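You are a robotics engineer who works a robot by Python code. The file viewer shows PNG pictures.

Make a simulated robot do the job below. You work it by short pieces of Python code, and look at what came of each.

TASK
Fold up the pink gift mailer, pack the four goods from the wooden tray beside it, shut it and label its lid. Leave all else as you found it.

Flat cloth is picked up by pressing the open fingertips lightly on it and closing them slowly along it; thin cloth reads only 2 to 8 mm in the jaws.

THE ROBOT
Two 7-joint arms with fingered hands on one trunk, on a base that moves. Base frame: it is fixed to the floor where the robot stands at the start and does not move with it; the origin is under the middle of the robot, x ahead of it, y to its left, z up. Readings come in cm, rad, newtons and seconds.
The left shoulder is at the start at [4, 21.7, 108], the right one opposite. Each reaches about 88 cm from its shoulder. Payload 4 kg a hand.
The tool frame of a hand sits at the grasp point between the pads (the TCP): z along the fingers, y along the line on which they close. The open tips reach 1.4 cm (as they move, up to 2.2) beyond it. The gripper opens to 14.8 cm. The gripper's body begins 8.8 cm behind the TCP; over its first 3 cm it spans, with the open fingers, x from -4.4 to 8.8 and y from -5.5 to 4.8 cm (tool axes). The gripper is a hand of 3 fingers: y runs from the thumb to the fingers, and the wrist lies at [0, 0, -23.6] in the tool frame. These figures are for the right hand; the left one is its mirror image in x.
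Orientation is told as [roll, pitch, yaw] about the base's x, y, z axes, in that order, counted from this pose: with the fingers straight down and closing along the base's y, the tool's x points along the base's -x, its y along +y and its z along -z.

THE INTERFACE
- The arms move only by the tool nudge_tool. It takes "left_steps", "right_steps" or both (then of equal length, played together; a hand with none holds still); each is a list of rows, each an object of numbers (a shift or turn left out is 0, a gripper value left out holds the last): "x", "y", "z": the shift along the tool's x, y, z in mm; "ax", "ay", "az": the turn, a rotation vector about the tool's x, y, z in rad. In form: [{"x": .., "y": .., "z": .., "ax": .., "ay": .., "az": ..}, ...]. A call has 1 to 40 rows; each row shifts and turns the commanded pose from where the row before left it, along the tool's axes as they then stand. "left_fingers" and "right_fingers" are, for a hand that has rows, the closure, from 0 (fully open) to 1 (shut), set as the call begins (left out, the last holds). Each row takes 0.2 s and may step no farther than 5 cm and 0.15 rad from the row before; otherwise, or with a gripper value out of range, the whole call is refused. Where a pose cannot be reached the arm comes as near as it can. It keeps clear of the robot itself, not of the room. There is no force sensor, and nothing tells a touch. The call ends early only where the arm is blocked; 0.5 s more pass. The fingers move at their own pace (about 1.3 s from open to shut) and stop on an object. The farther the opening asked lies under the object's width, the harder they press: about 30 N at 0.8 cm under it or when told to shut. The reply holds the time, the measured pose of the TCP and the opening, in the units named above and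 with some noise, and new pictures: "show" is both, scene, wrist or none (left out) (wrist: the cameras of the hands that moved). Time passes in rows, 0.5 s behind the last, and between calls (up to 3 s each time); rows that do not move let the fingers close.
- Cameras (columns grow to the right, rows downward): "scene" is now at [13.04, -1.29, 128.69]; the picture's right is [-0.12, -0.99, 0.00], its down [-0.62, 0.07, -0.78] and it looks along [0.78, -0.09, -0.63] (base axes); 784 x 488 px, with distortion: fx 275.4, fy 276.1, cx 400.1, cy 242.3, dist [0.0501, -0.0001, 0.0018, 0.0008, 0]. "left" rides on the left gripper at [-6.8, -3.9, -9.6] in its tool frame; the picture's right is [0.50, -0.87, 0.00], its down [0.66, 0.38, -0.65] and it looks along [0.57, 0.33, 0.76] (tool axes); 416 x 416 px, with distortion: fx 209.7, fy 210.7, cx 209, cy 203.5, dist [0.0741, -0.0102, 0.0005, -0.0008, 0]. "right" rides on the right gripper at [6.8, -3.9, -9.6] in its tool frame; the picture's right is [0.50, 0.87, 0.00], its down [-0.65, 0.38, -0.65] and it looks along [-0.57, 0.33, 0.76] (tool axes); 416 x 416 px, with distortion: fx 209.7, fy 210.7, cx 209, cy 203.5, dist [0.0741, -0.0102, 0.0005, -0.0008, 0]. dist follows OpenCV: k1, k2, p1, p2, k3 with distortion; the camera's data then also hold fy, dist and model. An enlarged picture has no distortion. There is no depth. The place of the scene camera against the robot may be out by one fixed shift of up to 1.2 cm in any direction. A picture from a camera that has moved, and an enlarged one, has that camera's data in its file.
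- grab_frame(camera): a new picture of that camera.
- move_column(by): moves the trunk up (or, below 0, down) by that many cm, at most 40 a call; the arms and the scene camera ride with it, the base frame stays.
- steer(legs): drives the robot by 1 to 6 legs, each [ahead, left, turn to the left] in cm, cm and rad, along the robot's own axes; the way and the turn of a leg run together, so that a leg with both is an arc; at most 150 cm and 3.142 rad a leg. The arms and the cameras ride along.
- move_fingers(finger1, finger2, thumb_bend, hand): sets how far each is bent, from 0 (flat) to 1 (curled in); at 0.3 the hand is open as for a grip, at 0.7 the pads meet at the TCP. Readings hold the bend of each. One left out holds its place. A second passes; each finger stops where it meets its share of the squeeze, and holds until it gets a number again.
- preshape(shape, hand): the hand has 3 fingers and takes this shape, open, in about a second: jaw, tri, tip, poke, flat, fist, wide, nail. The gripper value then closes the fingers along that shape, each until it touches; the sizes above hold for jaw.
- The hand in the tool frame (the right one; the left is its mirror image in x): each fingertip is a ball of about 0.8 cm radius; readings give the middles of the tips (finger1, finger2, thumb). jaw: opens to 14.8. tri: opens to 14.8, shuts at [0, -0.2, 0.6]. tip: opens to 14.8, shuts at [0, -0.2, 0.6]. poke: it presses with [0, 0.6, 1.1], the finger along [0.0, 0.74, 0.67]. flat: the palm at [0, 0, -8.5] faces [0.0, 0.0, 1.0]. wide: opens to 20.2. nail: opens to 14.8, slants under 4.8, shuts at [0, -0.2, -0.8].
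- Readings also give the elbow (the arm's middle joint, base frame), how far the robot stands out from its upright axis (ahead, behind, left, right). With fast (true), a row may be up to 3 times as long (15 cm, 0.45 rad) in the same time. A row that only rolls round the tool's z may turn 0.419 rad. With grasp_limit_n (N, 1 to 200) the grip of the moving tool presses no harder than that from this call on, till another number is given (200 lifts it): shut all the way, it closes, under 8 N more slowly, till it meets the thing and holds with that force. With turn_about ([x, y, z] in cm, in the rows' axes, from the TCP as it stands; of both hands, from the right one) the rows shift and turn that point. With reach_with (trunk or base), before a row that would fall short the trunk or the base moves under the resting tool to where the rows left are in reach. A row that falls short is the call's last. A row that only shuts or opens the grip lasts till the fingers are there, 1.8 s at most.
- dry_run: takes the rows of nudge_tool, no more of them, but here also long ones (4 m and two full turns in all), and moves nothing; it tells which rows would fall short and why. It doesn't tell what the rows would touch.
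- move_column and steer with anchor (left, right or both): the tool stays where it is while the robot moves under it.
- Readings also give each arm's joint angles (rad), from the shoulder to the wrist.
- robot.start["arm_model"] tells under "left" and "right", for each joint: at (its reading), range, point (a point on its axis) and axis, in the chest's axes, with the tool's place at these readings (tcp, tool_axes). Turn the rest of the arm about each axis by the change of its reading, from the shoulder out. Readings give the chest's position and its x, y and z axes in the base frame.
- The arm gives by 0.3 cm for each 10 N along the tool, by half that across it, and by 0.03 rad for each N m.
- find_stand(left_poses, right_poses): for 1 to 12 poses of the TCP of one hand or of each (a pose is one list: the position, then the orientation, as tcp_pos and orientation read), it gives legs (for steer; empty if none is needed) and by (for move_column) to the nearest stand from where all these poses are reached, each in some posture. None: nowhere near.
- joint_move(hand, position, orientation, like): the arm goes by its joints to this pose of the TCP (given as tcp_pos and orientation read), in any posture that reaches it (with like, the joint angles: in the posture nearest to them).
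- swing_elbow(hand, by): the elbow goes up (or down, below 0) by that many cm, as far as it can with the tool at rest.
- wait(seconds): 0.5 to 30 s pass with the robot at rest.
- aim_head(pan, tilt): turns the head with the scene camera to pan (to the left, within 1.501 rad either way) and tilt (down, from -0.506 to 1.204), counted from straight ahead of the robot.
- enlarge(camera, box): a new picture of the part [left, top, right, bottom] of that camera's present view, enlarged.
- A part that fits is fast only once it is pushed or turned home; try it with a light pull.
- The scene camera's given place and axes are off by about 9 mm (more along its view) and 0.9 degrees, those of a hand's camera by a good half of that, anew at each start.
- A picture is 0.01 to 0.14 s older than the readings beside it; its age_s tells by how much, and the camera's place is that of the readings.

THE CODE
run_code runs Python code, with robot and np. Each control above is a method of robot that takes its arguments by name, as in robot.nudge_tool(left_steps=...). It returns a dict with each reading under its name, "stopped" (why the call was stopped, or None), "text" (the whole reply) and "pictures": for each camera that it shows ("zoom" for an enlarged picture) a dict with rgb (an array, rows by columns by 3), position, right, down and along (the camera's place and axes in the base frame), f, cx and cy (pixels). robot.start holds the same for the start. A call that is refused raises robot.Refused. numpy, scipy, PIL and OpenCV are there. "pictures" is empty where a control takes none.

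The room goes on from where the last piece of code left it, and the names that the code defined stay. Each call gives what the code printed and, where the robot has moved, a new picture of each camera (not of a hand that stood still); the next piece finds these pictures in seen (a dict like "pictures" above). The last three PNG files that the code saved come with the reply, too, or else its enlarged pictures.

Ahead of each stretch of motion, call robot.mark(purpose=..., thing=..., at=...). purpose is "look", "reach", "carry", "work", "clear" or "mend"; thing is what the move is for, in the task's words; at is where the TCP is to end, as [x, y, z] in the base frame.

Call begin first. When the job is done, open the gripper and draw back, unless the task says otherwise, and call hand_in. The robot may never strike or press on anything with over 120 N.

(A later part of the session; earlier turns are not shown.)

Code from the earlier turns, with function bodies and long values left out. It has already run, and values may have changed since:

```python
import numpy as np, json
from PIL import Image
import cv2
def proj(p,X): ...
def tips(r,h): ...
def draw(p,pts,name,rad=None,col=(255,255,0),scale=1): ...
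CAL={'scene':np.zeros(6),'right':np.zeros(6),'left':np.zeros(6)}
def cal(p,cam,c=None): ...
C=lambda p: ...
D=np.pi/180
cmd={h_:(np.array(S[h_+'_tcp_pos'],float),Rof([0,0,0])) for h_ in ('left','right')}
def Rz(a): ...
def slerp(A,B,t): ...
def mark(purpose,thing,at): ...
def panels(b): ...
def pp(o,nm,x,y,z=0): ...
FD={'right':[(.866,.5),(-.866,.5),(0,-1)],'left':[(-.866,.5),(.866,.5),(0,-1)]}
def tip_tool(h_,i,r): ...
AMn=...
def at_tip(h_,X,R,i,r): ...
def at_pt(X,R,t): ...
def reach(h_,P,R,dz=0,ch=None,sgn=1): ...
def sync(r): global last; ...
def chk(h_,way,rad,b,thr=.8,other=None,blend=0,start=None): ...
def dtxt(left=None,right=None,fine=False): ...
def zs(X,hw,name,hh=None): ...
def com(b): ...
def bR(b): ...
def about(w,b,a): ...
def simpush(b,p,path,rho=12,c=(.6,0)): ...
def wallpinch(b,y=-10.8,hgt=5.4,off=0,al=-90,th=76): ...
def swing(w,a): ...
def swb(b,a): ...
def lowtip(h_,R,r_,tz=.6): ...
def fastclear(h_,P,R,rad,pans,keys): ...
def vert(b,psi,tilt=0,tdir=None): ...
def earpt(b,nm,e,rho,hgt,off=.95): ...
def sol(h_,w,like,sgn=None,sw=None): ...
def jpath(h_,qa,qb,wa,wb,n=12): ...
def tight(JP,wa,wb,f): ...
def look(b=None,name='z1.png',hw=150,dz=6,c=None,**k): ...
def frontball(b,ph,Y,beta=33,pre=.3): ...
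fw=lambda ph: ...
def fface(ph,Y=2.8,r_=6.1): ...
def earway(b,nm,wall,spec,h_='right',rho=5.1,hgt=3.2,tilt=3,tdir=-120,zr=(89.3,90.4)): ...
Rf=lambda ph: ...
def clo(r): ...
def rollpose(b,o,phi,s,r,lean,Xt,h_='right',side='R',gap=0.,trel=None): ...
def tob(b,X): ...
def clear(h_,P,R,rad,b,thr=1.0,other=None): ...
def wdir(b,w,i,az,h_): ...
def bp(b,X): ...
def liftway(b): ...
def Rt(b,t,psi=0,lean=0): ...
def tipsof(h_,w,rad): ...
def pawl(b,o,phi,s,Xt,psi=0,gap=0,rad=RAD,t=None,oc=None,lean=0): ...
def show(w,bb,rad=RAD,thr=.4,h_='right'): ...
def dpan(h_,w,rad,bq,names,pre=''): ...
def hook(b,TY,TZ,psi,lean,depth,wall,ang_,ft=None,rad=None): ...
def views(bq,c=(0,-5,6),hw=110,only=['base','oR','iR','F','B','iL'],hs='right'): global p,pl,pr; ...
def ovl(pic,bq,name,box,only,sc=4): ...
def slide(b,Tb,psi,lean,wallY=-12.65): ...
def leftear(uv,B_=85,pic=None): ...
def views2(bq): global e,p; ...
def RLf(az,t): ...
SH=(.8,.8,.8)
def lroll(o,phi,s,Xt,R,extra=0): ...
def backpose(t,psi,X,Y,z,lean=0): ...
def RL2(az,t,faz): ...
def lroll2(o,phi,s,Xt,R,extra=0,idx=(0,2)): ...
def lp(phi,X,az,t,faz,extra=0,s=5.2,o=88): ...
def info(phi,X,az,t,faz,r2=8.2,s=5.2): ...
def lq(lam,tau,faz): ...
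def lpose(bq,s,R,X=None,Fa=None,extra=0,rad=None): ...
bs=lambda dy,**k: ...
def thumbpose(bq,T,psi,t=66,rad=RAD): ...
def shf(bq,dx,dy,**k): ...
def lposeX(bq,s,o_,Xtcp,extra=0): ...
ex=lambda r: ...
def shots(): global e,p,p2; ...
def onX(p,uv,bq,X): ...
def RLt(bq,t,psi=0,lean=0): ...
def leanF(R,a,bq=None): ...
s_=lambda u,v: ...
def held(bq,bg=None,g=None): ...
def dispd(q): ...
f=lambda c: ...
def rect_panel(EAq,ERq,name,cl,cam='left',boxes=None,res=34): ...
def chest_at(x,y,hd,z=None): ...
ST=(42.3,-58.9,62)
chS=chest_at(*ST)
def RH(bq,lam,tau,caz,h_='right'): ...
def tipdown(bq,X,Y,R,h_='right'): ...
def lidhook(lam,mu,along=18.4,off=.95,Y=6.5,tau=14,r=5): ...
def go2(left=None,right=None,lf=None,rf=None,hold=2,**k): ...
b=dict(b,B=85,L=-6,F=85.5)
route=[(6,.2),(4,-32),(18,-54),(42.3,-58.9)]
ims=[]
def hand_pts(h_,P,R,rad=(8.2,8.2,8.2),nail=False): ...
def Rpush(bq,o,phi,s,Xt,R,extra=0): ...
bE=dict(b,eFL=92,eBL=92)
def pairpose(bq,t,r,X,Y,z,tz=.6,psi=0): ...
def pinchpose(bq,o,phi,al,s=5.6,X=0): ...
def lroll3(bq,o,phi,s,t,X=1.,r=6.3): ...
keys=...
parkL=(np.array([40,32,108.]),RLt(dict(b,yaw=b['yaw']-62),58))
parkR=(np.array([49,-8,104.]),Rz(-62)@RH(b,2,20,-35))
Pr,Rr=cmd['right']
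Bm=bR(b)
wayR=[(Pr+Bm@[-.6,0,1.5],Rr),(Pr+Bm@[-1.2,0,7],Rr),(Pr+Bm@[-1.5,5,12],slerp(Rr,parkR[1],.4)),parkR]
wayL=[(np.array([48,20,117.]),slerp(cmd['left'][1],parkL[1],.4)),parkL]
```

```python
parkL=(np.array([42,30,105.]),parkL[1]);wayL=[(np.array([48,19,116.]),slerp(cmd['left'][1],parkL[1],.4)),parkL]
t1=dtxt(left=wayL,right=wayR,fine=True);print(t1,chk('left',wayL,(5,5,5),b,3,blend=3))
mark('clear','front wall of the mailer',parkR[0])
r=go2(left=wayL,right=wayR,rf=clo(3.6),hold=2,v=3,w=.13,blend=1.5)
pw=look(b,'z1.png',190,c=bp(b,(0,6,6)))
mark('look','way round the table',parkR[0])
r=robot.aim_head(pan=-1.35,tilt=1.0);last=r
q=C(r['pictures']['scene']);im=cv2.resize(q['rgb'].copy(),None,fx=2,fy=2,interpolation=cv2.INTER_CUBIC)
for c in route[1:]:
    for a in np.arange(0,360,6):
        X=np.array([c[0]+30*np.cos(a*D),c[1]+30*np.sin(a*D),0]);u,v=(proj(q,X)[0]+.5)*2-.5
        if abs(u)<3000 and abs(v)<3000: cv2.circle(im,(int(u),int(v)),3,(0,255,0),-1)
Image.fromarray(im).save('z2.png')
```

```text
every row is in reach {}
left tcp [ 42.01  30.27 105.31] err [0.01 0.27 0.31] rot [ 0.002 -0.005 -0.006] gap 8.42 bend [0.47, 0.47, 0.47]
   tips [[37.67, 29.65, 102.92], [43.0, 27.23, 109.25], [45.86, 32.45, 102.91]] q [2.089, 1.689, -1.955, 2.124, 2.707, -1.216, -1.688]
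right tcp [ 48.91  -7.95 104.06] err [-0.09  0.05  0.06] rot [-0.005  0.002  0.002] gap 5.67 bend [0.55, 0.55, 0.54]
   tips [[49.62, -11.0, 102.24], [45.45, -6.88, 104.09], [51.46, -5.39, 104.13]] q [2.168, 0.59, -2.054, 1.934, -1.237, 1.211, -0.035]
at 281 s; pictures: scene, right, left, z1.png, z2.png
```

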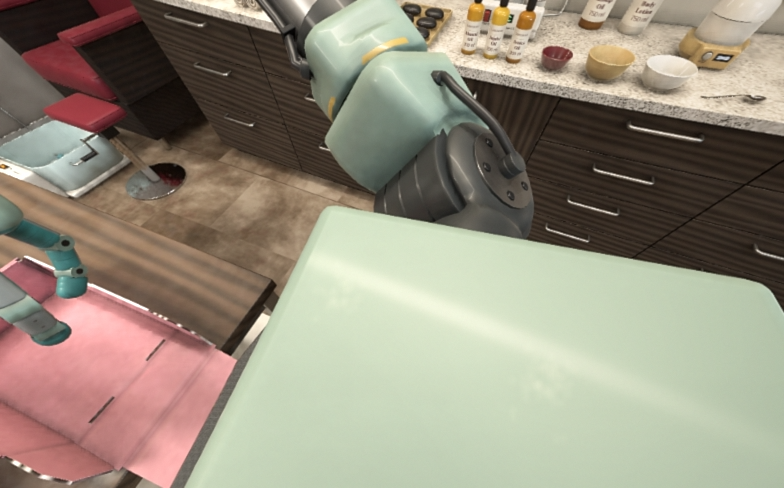

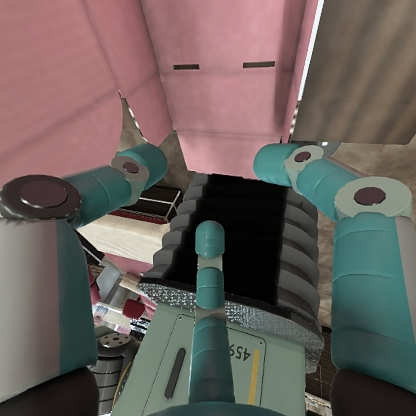

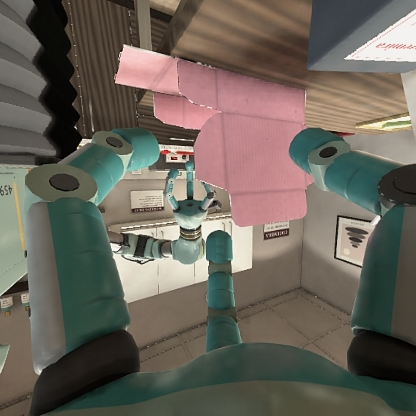

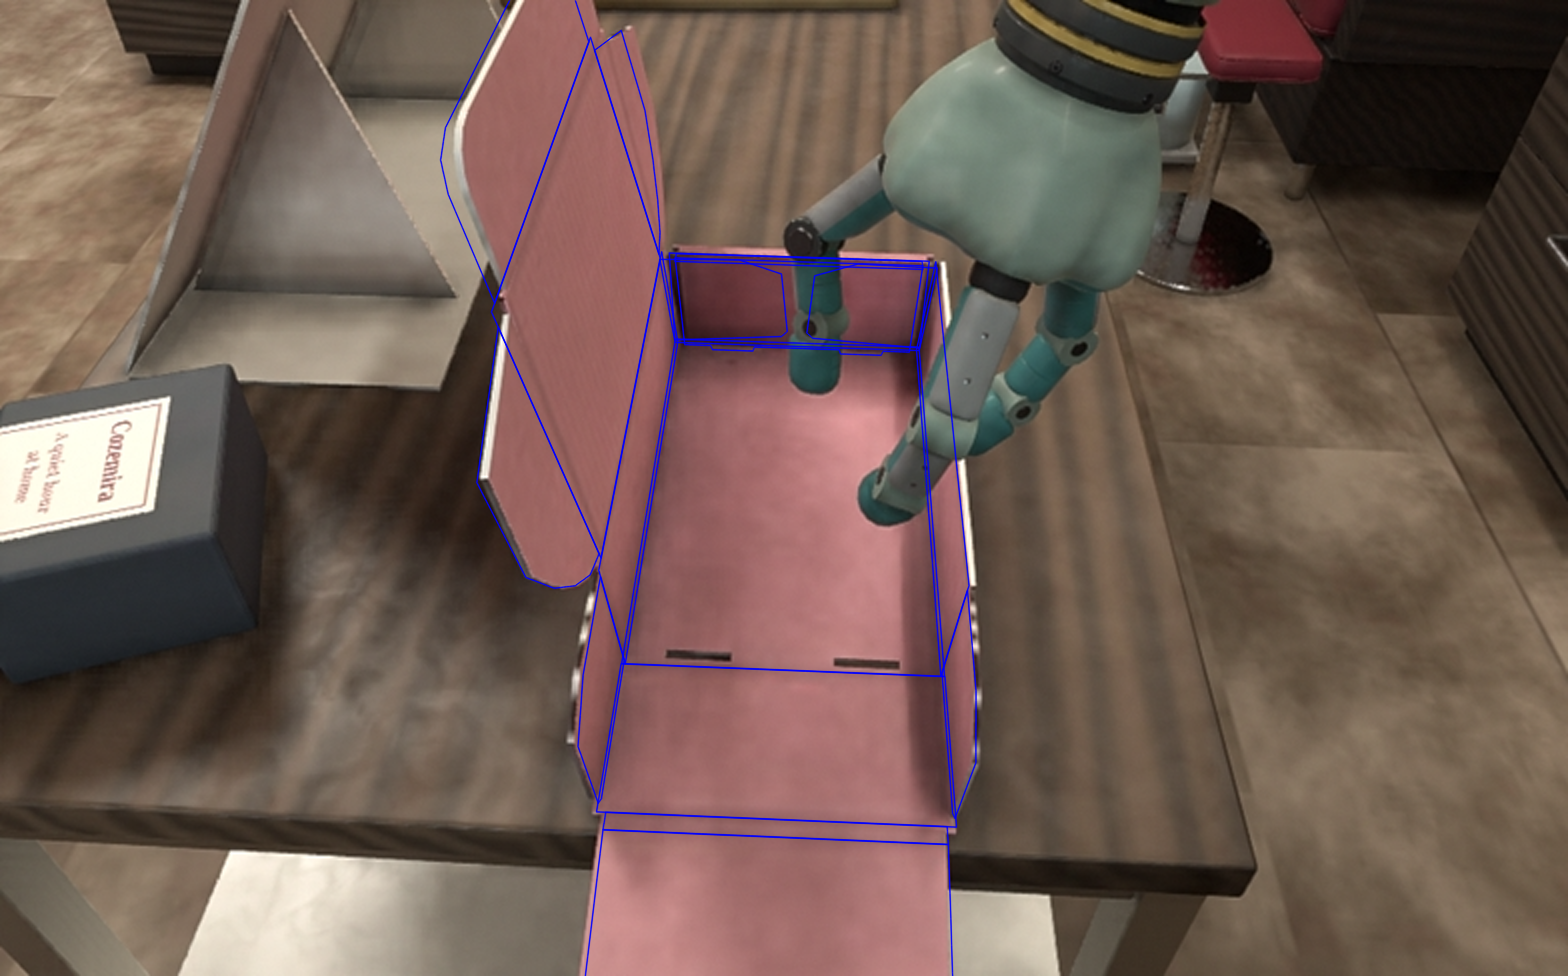

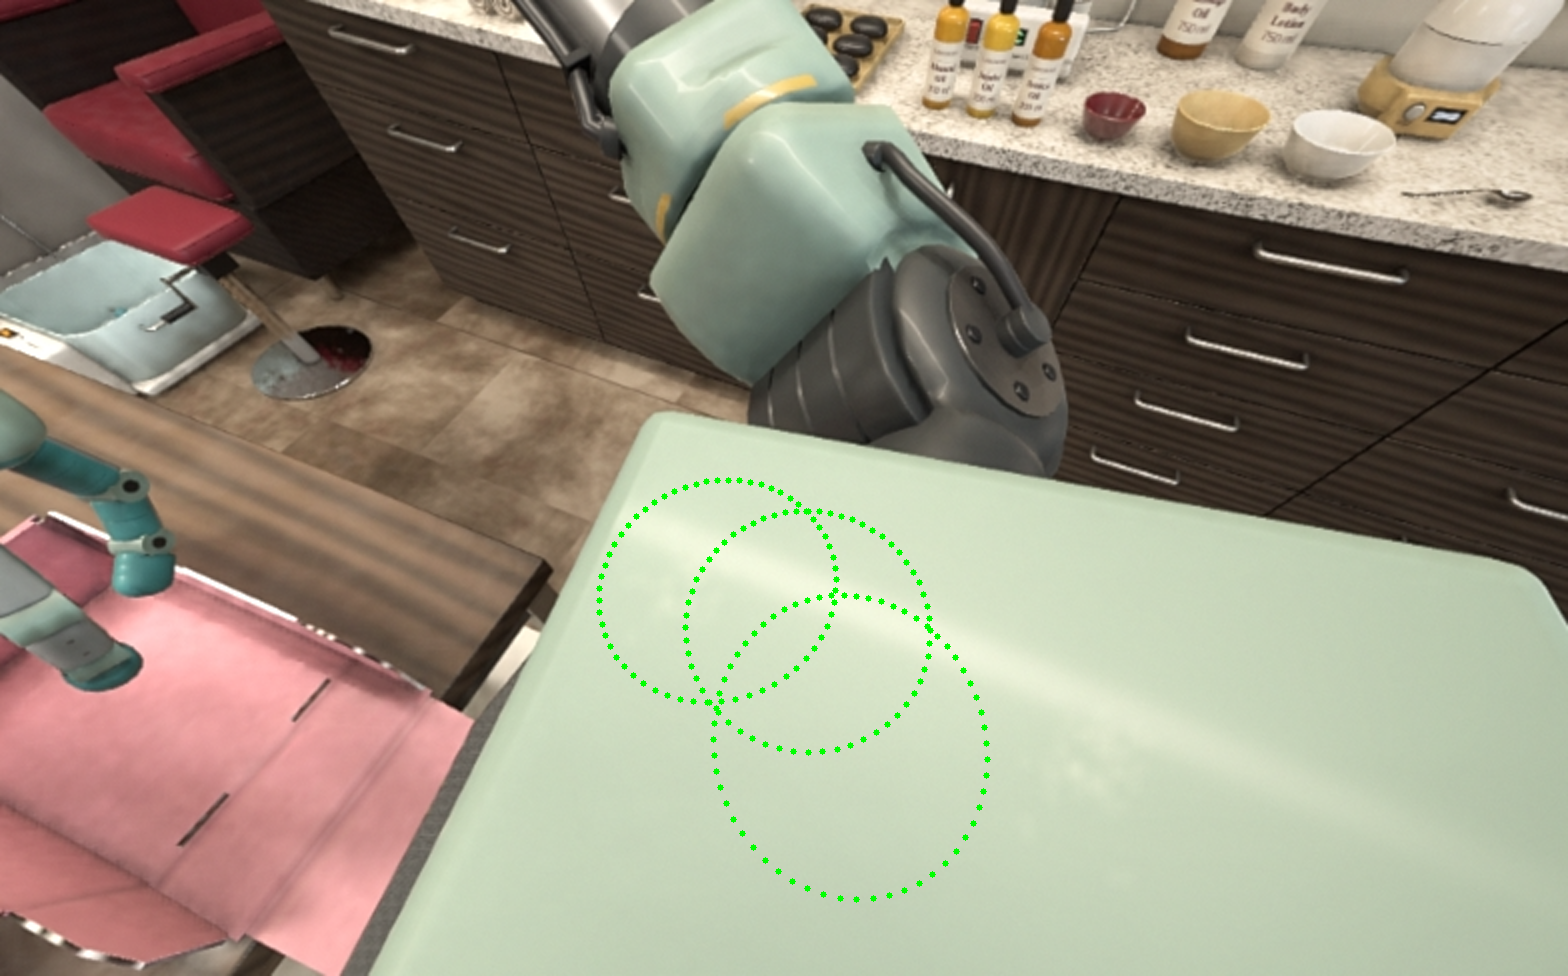

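```python
def leg(p0,p1):
    th=p1[2]-p0[2];d=np.array(p1[:2])-p0[:2];k=1 if abs(th)<1e-4 else (th/2)/np.sin(th/2)
    a=p0[2]+th/2;v=k*np.array([np.cos(a)*d[0]+np.sin(a)*d[1],-np.sin(a)*d[0]+np.cos(a)*d[1]]);return [float(v[0]),float(v[1]),float(th)]
rp=lambda:np.array(last['robot x, y, heading'],float)
mark('reach','left side wall of the mailer',bp(b,(-1.3,0,12)))
r=robot.aim_head(pan=.1,tilt=.7);last=r
l1=leg(rp(),(7,-42,25*D));print(l1)
r=robot.steer(legs=[l1]);sync(r);print(r['stopped'],rp(),r['clock'],r['stands out'])
```

```text
[-8.178047671497337, -41.78946645613884, 0.4383323129985824]
None [  7.47  -42.35    0.442] 286.0 [54.3, 27.6, 65.2, 46.8]
at 286 s; pictures: scene, right, left
```

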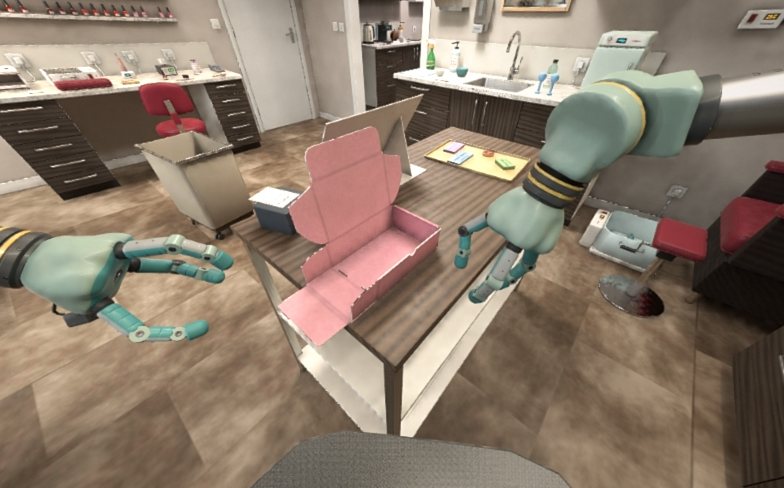

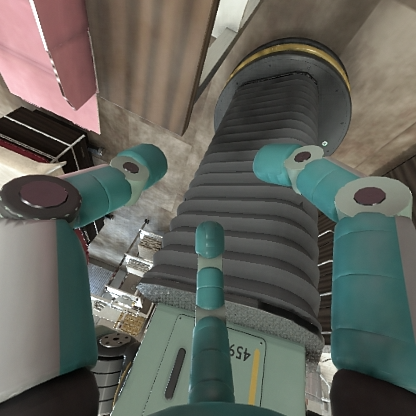

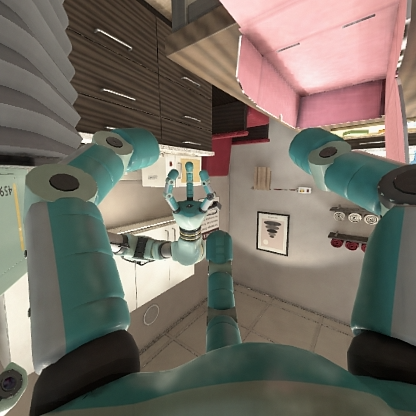

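```python
import inspect
names=[k for k,v in globals().items() if callable(v) and getattr(v,'__module__',None) in ('__main__',None, __name__) and not k.startswith('_')]
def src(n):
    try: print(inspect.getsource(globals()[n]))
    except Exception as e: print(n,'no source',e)
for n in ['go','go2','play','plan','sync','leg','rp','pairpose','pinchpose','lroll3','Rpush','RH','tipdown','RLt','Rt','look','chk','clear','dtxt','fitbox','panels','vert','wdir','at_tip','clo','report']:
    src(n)
print(ST if 'ST' in globals() else None, cmd)
```

```text
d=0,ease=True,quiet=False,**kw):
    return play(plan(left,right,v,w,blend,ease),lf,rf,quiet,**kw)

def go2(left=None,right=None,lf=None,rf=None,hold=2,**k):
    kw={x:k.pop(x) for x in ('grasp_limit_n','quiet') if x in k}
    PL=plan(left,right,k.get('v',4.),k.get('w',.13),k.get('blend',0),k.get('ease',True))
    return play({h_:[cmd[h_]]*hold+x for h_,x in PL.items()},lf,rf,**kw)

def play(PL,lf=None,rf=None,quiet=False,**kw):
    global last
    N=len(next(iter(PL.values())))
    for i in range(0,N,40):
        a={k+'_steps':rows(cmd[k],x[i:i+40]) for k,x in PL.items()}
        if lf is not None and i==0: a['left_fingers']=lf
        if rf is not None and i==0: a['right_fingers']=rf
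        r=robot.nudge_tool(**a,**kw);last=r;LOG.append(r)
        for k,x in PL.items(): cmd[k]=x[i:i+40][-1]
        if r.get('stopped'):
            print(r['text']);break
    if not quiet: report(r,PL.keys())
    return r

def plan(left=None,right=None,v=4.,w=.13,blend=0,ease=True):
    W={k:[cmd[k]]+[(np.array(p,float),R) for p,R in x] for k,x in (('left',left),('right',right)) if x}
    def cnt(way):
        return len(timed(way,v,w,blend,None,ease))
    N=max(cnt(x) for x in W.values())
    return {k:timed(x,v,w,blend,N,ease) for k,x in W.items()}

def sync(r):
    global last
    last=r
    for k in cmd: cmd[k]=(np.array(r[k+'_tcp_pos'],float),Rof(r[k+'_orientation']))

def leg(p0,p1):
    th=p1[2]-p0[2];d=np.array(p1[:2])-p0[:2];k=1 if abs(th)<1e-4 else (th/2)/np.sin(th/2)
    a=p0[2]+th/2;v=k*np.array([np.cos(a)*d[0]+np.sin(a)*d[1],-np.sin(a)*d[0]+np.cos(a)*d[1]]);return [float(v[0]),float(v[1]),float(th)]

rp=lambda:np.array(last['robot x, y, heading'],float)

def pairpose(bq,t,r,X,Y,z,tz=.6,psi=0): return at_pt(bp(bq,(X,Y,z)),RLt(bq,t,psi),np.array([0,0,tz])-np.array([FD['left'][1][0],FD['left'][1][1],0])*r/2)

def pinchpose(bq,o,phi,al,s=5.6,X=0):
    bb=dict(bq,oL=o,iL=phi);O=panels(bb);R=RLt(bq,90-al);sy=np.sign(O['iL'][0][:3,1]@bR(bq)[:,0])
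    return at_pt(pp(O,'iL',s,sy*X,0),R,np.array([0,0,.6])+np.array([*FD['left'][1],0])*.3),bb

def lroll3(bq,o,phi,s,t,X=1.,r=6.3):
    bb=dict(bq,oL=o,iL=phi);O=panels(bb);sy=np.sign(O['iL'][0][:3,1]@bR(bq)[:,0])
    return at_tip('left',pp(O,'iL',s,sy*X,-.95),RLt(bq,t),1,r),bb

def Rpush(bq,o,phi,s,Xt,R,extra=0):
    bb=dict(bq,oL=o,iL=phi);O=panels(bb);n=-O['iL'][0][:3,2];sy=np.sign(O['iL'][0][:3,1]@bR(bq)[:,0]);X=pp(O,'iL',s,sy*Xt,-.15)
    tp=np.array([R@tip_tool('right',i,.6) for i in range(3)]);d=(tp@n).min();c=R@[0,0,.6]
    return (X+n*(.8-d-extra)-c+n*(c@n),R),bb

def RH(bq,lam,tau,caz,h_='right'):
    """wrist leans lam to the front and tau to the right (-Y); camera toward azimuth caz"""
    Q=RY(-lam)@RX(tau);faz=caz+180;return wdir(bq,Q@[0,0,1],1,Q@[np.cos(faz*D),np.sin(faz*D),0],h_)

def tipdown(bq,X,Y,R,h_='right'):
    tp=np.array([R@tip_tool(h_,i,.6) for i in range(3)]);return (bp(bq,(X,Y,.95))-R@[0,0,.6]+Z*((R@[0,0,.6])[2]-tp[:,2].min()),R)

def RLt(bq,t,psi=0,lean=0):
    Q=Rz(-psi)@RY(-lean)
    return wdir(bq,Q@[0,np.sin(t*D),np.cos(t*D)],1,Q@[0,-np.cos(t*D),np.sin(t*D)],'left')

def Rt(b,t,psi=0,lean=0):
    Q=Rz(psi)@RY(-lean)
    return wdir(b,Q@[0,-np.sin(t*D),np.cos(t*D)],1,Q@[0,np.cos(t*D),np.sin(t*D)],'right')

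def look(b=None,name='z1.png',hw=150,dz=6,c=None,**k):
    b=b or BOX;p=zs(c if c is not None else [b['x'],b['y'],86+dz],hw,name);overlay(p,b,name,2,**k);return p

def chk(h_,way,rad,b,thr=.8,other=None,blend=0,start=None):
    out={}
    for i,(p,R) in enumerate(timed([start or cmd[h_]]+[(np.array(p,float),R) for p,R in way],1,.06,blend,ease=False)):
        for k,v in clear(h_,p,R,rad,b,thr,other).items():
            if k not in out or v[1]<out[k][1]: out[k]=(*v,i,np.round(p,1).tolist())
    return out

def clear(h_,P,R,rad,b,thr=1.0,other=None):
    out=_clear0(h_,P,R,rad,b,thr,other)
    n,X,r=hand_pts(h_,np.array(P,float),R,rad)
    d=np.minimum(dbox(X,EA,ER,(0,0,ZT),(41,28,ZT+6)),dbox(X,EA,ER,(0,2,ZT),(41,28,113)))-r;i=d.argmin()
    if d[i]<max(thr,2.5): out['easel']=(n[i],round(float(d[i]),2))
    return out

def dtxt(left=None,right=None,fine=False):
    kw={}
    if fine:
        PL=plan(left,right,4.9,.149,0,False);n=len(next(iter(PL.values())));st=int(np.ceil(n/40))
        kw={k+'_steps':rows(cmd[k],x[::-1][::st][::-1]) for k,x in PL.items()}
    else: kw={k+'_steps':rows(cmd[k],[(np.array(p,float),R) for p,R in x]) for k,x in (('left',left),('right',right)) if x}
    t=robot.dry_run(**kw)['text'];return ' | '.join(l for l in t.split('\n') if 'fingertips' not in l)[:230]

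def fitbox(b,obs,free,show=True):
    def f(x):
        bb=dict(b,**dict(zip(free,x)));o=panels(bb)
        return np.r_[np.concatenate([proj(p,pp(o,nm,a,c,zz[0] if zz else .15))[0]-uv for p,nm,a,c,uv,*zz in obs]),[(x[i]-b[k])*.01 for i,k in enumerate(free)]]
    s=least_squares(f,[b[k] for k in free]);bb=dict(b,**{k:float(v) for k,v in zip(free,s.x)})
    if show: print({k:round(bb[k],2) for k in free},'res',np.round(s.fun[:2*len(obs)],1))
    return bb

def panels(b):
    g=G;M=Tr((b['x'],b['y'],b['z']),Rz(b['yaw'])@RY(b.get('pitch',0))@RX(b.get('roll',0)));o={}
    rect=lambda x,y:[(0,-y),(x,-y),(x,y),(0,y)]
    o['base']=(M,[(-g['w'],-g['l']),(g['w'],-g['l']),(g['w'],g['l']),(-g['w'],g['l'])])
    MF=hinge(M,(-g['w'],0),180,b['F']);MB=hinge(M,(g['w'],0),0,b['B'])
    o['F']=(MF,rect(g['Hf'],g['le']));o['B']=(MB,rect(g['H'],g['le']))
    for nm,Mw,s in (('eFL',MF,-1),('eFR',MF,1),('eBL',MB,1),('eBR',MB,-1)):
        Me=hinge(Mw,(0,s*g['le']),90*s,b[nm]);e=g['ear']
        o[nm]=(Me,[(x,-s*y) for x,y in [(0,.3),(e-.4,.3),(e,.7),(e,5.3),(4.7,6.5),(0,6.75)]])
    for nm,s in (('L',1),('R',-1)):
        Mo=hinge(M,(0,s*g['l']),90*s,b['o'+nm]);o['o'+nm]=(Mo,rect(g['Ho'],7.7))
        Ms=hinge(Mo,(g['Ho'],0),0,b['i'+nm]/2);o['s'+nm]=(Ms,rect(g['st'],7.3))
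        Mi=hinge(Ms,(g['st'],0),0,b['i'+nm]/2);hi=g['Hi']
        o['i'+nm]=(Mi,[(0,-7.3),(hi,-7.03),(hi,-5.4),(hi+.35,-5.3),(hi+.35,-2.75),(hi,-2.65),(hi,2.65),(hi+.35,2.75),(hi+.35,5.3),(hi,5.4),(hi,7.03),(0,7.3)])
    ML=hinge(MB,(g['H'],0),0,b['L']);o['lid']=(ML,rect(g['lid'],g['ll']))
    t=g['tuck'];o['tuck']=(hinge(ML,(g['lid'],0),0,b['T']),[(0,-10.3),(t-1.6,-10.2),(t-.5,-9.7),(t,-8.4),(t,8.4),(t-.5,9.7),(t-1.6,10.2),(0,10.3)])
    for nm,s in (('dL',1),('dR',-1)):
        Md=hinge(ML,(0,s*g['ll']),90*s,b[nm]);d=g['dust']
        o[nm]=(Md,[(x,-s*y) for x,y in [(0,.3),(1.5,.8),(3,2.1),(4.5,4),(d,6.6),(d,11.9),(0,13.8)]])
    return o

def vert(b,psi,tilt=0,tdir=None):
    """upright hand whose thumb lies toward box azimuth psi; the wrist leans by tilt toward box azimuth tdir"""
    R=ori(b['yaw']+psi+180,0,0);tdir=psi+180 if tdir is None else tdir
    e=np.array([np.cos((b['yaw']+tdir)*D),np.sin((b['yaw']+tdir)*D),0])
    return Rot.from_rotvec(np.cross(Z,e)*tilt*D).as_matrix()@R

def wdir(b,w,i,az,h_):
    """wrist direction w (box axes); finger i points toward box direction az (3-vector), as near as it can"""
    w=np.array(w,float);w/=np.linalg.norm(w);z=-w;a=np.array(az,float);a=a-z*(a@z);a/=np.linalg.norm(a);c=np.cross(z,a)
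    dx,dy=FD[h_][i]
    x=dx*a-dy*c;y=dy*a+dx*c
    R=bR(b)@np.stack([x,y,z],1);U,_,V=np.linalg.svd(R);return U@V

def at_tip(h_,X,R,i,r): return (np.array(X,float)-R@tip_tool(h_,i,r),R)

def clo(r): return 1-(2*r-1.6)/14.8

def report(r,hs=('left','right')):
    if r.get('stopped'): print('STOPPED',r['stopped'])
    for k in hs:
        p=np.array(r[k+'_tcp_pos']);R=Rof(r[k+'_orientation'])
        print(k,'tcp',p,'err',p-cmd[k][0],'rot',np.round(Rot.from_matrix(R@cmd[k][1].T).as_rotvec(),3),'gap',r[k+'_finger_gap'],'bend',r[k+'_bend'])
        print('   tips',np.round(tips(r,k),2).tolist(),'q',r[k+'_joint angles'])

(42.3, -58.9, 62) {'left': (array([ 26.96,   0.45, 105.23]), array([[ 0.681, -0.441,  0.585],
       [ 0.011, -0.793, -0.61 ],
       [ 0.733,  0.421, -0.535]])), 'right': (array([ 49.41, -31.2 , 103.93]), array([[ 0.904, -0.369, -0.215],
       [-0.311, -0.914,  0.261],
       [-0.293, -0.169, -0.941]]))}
at 286 s; pictures: none, as the robot has not moved
```

```python
mark('reach','pink gift mailer',[69.5,-24.7,104])
L_=leg(rp(),(42.3,-58.9,62*D));print(L_)
r=robot.steer(legs=[L_]);sync(r);print(r['stopped'],rp(),r['left_tcp_pos'],r['right_tcp_pos'],r['chest position'])
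p=look(b,'z1.png',150)
```

```text
[14.008436136483855, -36.64186567372418, 0.6401041362364843]
None [ 42.21 -58.98   1.09] [32.33, -13.11, 105.35] [69.48, -24.94, 104.0] [42.62, -58.76, 115.85]
at 289 s; pictures: scene, right, left, z1.png
```

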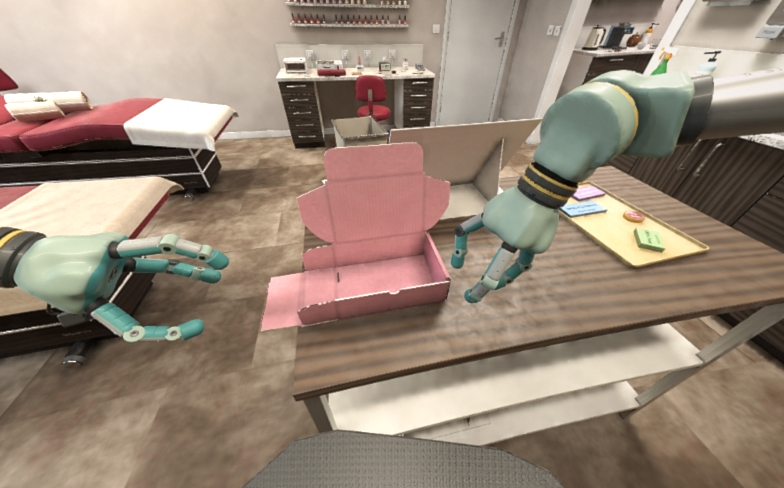

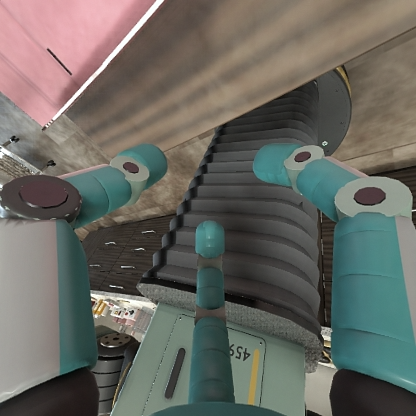

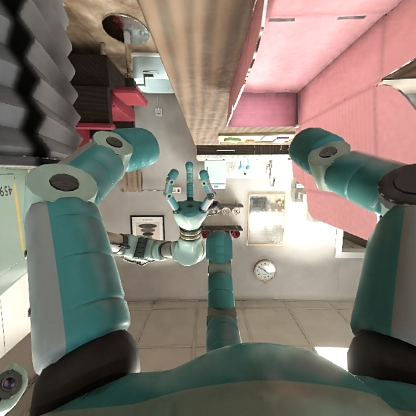

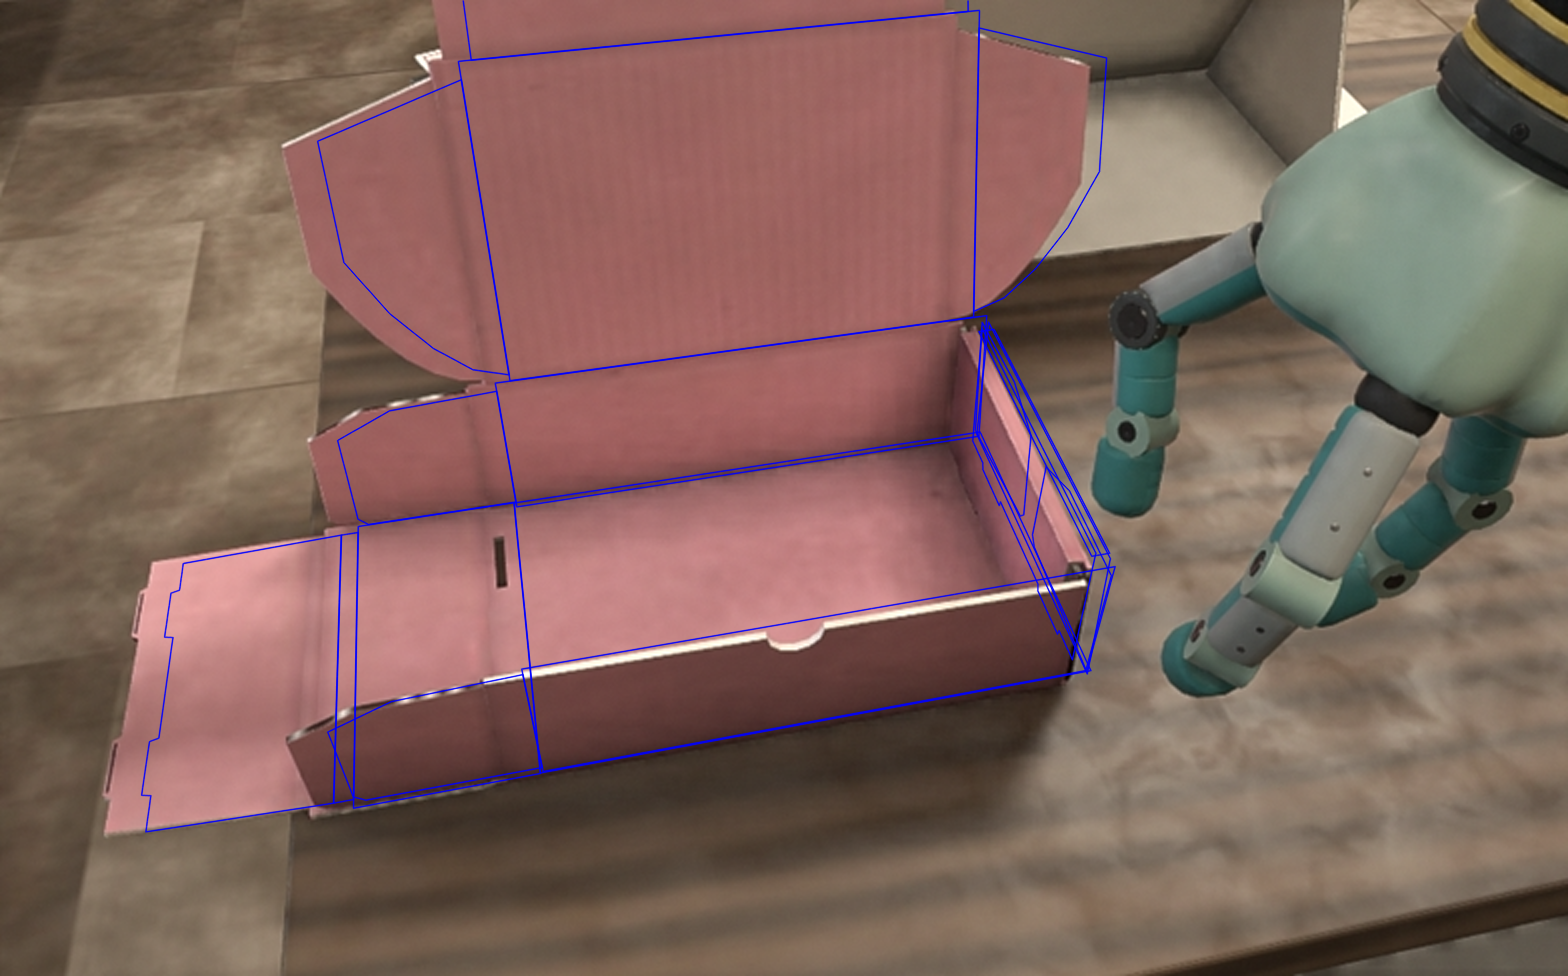

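```python
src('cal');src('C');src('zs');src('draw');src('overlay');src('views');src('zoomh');print(CAL)
ps=seen['scene']
pts=np.r_[tips(last,'left'),tips(last,'right')]
pl=zs(tips(last,'left').mean(0),70,'z1.png');draw(C(pl),tips(last,'left'),'z1.png',rad=.8,scale=2)
pr=zs(tips(last,'right').mean(0),70,'z2.png');draw(C(pr),tips(last,'right'),'z2.png',rad=.8,scale=2)
```

```text
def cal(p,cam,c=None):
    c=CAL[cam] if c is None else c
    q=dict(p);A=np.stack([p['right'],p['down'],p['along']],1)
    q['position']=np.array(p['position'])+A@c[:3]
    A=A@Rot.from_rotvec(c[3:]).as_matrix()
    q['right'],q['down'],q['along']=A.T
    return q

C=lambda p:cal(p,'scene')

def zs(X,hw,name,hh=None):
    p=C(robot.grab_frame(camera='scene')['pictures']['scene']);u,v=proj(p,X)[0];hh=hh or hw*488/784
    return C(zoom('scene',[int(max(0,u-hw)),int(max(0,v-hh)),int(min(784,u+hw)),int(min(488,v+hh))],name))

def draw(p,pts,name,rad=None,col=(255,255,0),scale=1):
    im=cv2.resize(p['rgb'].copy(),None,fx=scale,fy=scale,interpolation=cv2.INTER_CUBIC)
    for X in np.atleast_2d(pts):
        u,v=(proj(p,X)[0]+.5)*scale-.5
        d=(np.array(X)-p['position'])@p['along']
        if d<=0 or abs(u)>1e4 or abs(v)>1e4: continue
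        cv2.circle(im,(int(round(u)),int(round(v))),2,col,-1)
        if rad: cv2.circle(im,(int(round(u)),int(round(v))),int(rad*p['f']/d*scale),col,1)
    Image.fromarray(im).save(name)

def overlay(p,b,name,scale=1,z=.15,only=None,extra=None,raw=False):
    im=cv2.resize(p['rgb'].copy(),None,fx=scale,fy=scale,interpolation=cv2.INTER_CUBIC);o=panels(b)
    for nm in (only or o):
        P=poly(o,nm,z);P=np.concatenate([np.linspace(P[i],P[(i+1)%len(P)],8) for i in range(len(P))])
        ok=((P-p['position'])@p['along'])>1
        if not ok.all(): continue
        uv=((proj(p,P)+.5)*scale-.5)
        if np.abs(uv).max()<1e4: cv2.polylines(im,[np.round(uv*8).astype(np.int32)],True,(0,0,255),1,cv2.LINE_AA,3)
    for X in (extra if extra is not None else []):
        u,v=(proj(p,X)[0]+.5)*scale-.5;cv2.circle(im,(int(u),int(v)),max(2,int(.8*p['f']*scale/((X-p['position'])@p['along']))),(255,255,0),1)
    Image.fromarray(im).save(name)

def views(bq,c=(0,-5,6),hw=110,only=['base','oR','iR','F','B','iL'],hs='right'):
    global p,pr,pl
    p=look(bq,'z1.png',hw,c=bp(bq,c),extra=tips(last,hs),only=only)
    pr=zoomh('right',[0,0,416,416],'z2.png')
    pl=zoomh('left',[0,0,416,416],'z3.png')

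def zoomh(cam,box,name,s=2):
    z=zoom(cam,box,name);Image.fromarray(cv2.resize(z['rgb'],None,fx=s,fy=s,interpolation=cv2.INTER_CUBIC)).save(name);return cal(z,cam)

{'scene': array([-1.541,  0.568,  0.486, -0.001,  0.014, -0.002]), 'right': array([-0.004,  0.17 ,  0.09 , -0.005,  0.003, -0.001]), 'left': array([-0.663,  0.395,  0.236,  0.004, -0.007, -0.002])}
at 289 s; pictures: z1.png, z2.png
```

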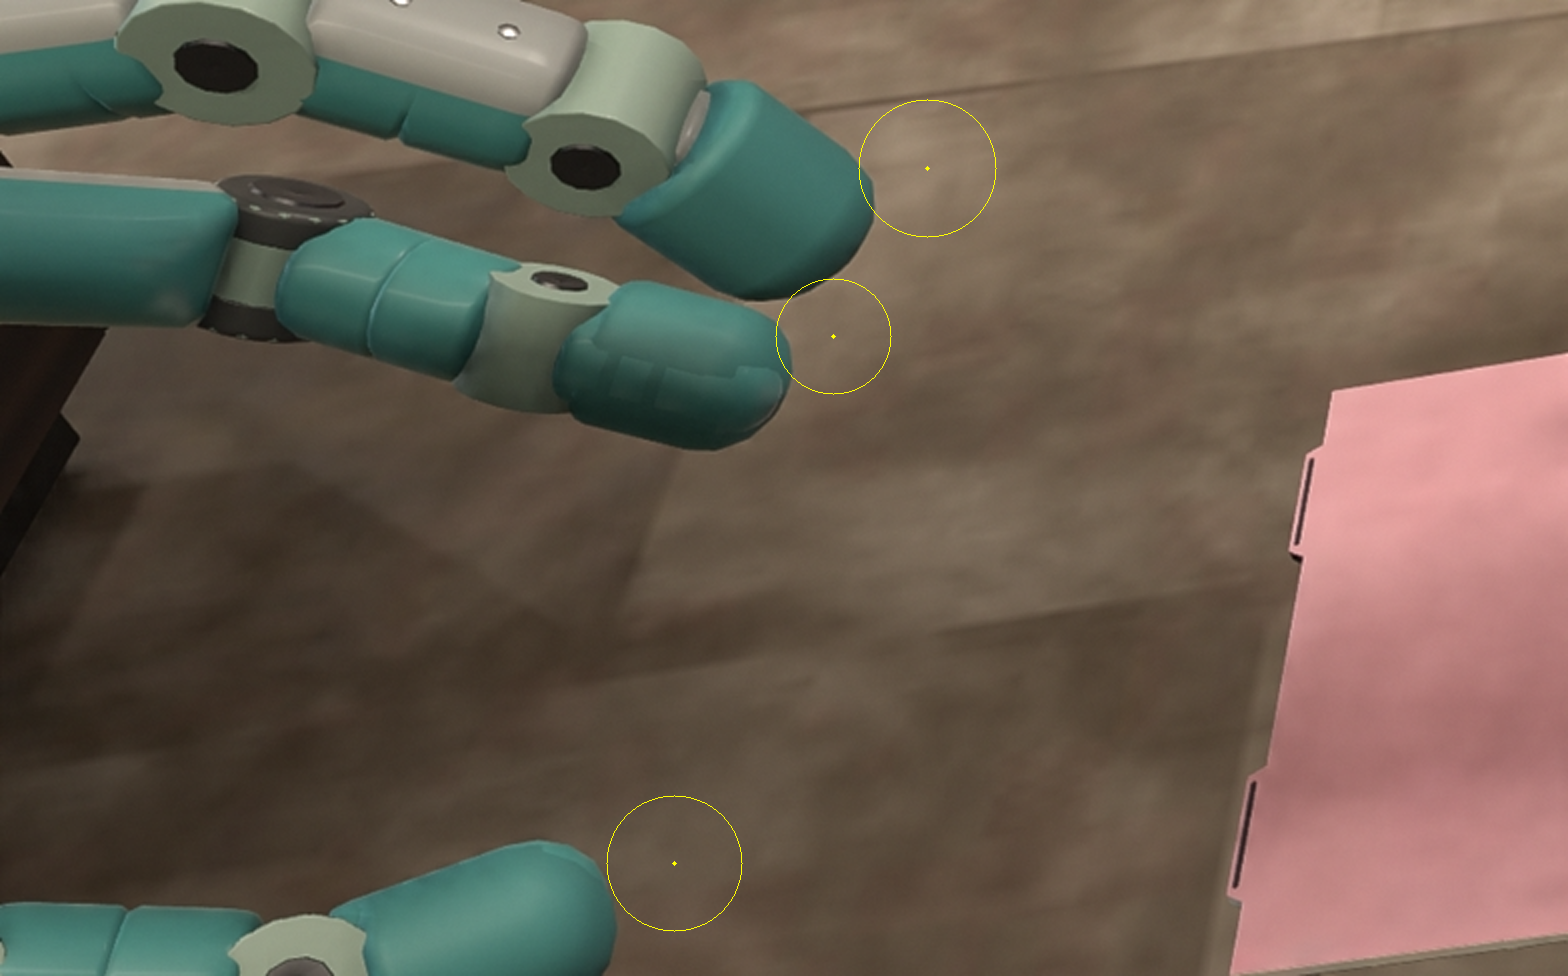

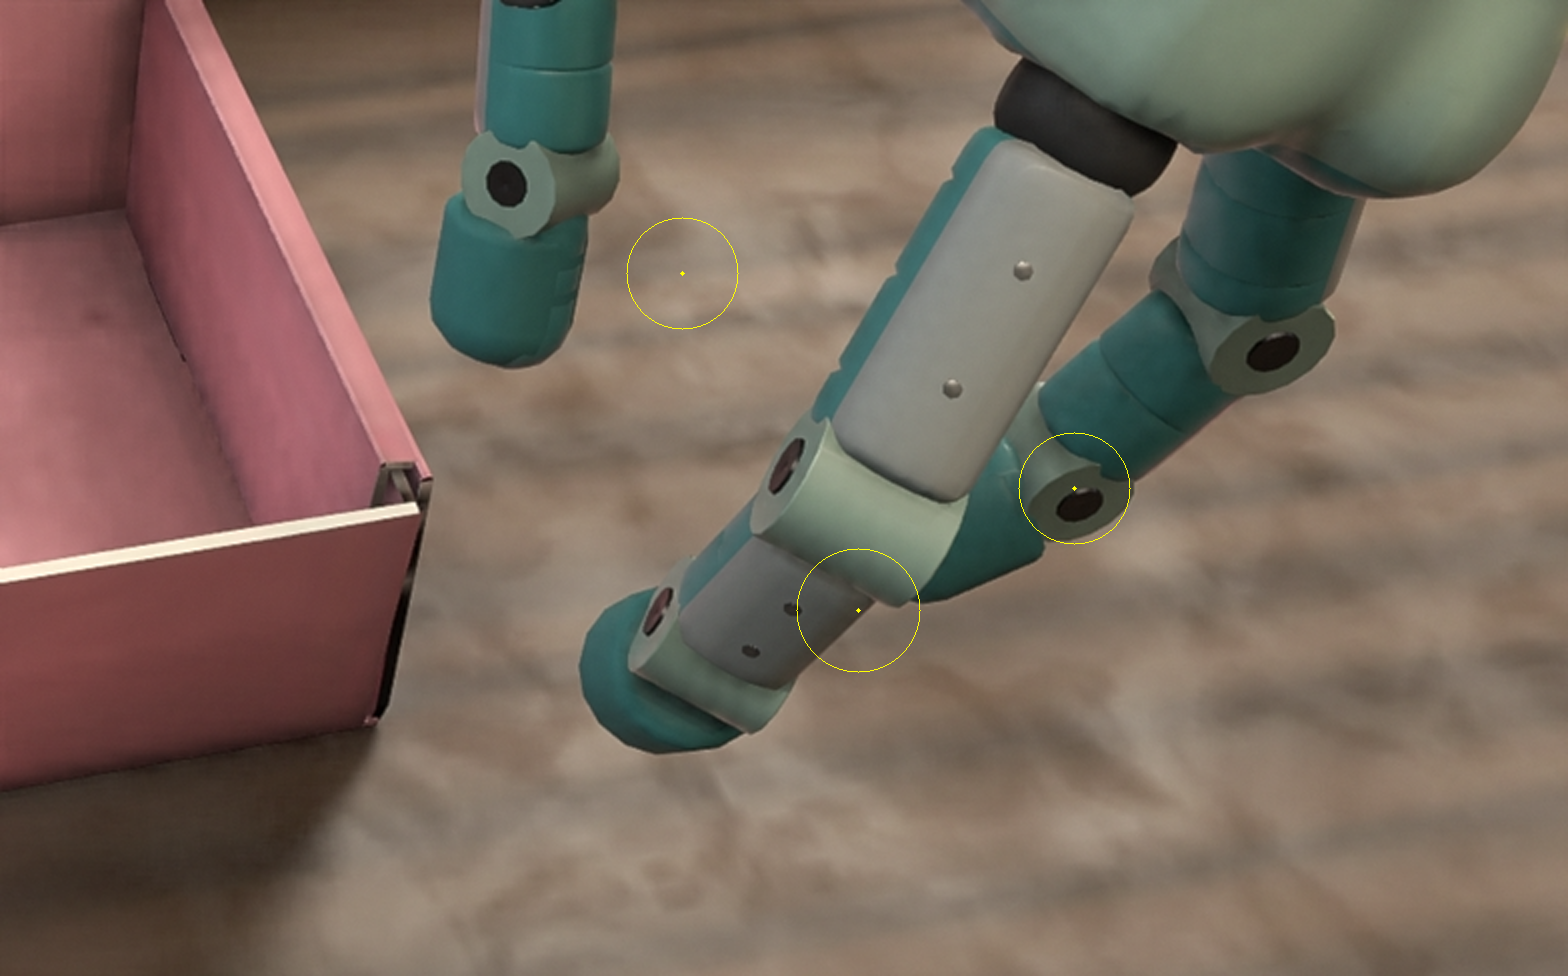

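```python
g=robot.grab_frame(camera='scene');print({k:v for k,v in g.items() if k not in('pictures',)})
print({k:v for k,v in g['pictures']['scene'].items() if k!='rgb'})
print({k:v for k,v in r['pictures']['scene'].items() if k!='rgb'})
print({k:v for k,v in last.items() if k not in('pictures','text')})
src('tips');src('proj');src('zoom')
```

```text
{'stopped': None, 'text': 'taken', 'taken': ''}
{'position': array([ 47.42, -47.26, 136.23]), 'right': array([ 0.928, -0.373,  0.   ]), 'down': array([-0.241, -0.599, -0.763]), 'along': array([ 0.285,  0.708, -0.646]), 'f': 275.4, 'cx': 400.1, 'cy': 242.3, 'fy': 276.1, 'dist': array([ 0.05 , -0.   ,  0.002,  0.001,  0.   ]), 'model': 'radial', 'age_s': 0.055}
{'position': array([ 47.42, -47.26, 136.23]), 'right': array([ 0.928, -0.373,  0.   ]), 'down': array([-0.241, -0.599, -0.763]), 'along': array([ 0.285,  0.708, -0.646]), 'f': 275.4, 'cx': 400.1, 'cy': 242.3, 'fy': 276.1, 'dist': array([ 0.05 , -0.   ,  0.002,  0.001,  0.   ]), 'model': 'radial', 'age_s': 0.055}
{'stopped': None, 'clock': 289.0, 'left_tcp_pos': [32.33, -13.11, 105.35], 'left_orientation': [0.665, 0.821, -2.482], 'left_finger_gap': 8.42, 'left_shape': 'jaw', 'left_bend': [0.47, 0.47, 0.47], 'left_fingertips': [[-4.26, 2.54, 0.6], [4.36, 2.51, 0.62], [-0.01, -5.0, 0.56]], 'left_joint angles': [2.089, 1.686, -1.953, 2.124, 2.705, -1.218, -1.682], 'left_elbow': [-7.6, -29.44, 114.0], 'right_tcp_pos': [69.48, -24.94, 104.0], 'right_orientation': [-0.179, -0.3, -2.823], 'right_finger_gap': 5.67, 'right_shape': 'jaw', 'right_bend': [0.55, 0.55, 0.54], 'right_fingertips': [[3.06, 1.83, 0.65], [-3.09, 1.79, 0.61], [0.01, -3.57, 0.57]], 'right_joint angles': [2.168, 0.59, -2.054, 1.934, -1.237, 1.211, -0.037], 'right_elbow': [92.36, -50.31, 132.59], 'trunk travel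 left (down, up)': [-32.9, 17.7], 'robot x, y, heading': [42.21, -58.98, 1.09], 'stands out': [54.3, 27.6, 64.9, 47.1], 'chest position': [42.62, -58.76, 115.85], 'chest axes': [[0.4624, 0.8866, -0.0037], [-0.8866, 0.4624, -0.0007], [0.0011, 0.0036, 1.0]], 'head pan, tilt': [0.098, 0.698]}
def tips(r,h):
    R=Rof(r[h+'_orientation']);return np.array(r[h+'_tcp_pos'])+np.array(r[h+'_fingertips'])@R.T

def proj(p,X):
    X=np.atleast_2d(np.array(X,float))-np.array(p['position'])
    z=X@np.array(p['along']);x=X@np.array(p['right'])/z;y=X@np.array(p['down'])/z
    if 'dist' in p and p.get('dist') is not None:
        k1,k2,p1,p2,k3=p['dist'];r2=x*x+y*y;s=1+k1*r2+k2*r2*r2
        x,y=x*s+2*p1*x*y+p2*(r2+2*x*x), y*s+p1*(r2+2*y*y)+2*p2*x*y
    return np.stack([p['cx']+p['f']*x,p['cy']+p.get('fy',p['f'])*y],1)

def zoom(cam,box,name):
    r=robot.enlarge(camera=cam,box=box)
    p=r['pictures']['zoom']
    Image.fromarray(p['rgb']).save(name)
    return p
at 289 s; pictures: none, as the robot has not moved
```

```python
pl=zs(tips(last,'left').mean(0),70,'z1.png');draw(pl,tips(last,'left'),'z1.png',rad=.8,scale=2)
pr=zs(tips(last,'right').mean(0),70,'z2.png');draw(pr,tips(last,'right'),'z2.png',rad=.8,scale=2)
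```

```text
at 289 s; pictures: z1.png, z2.png
```

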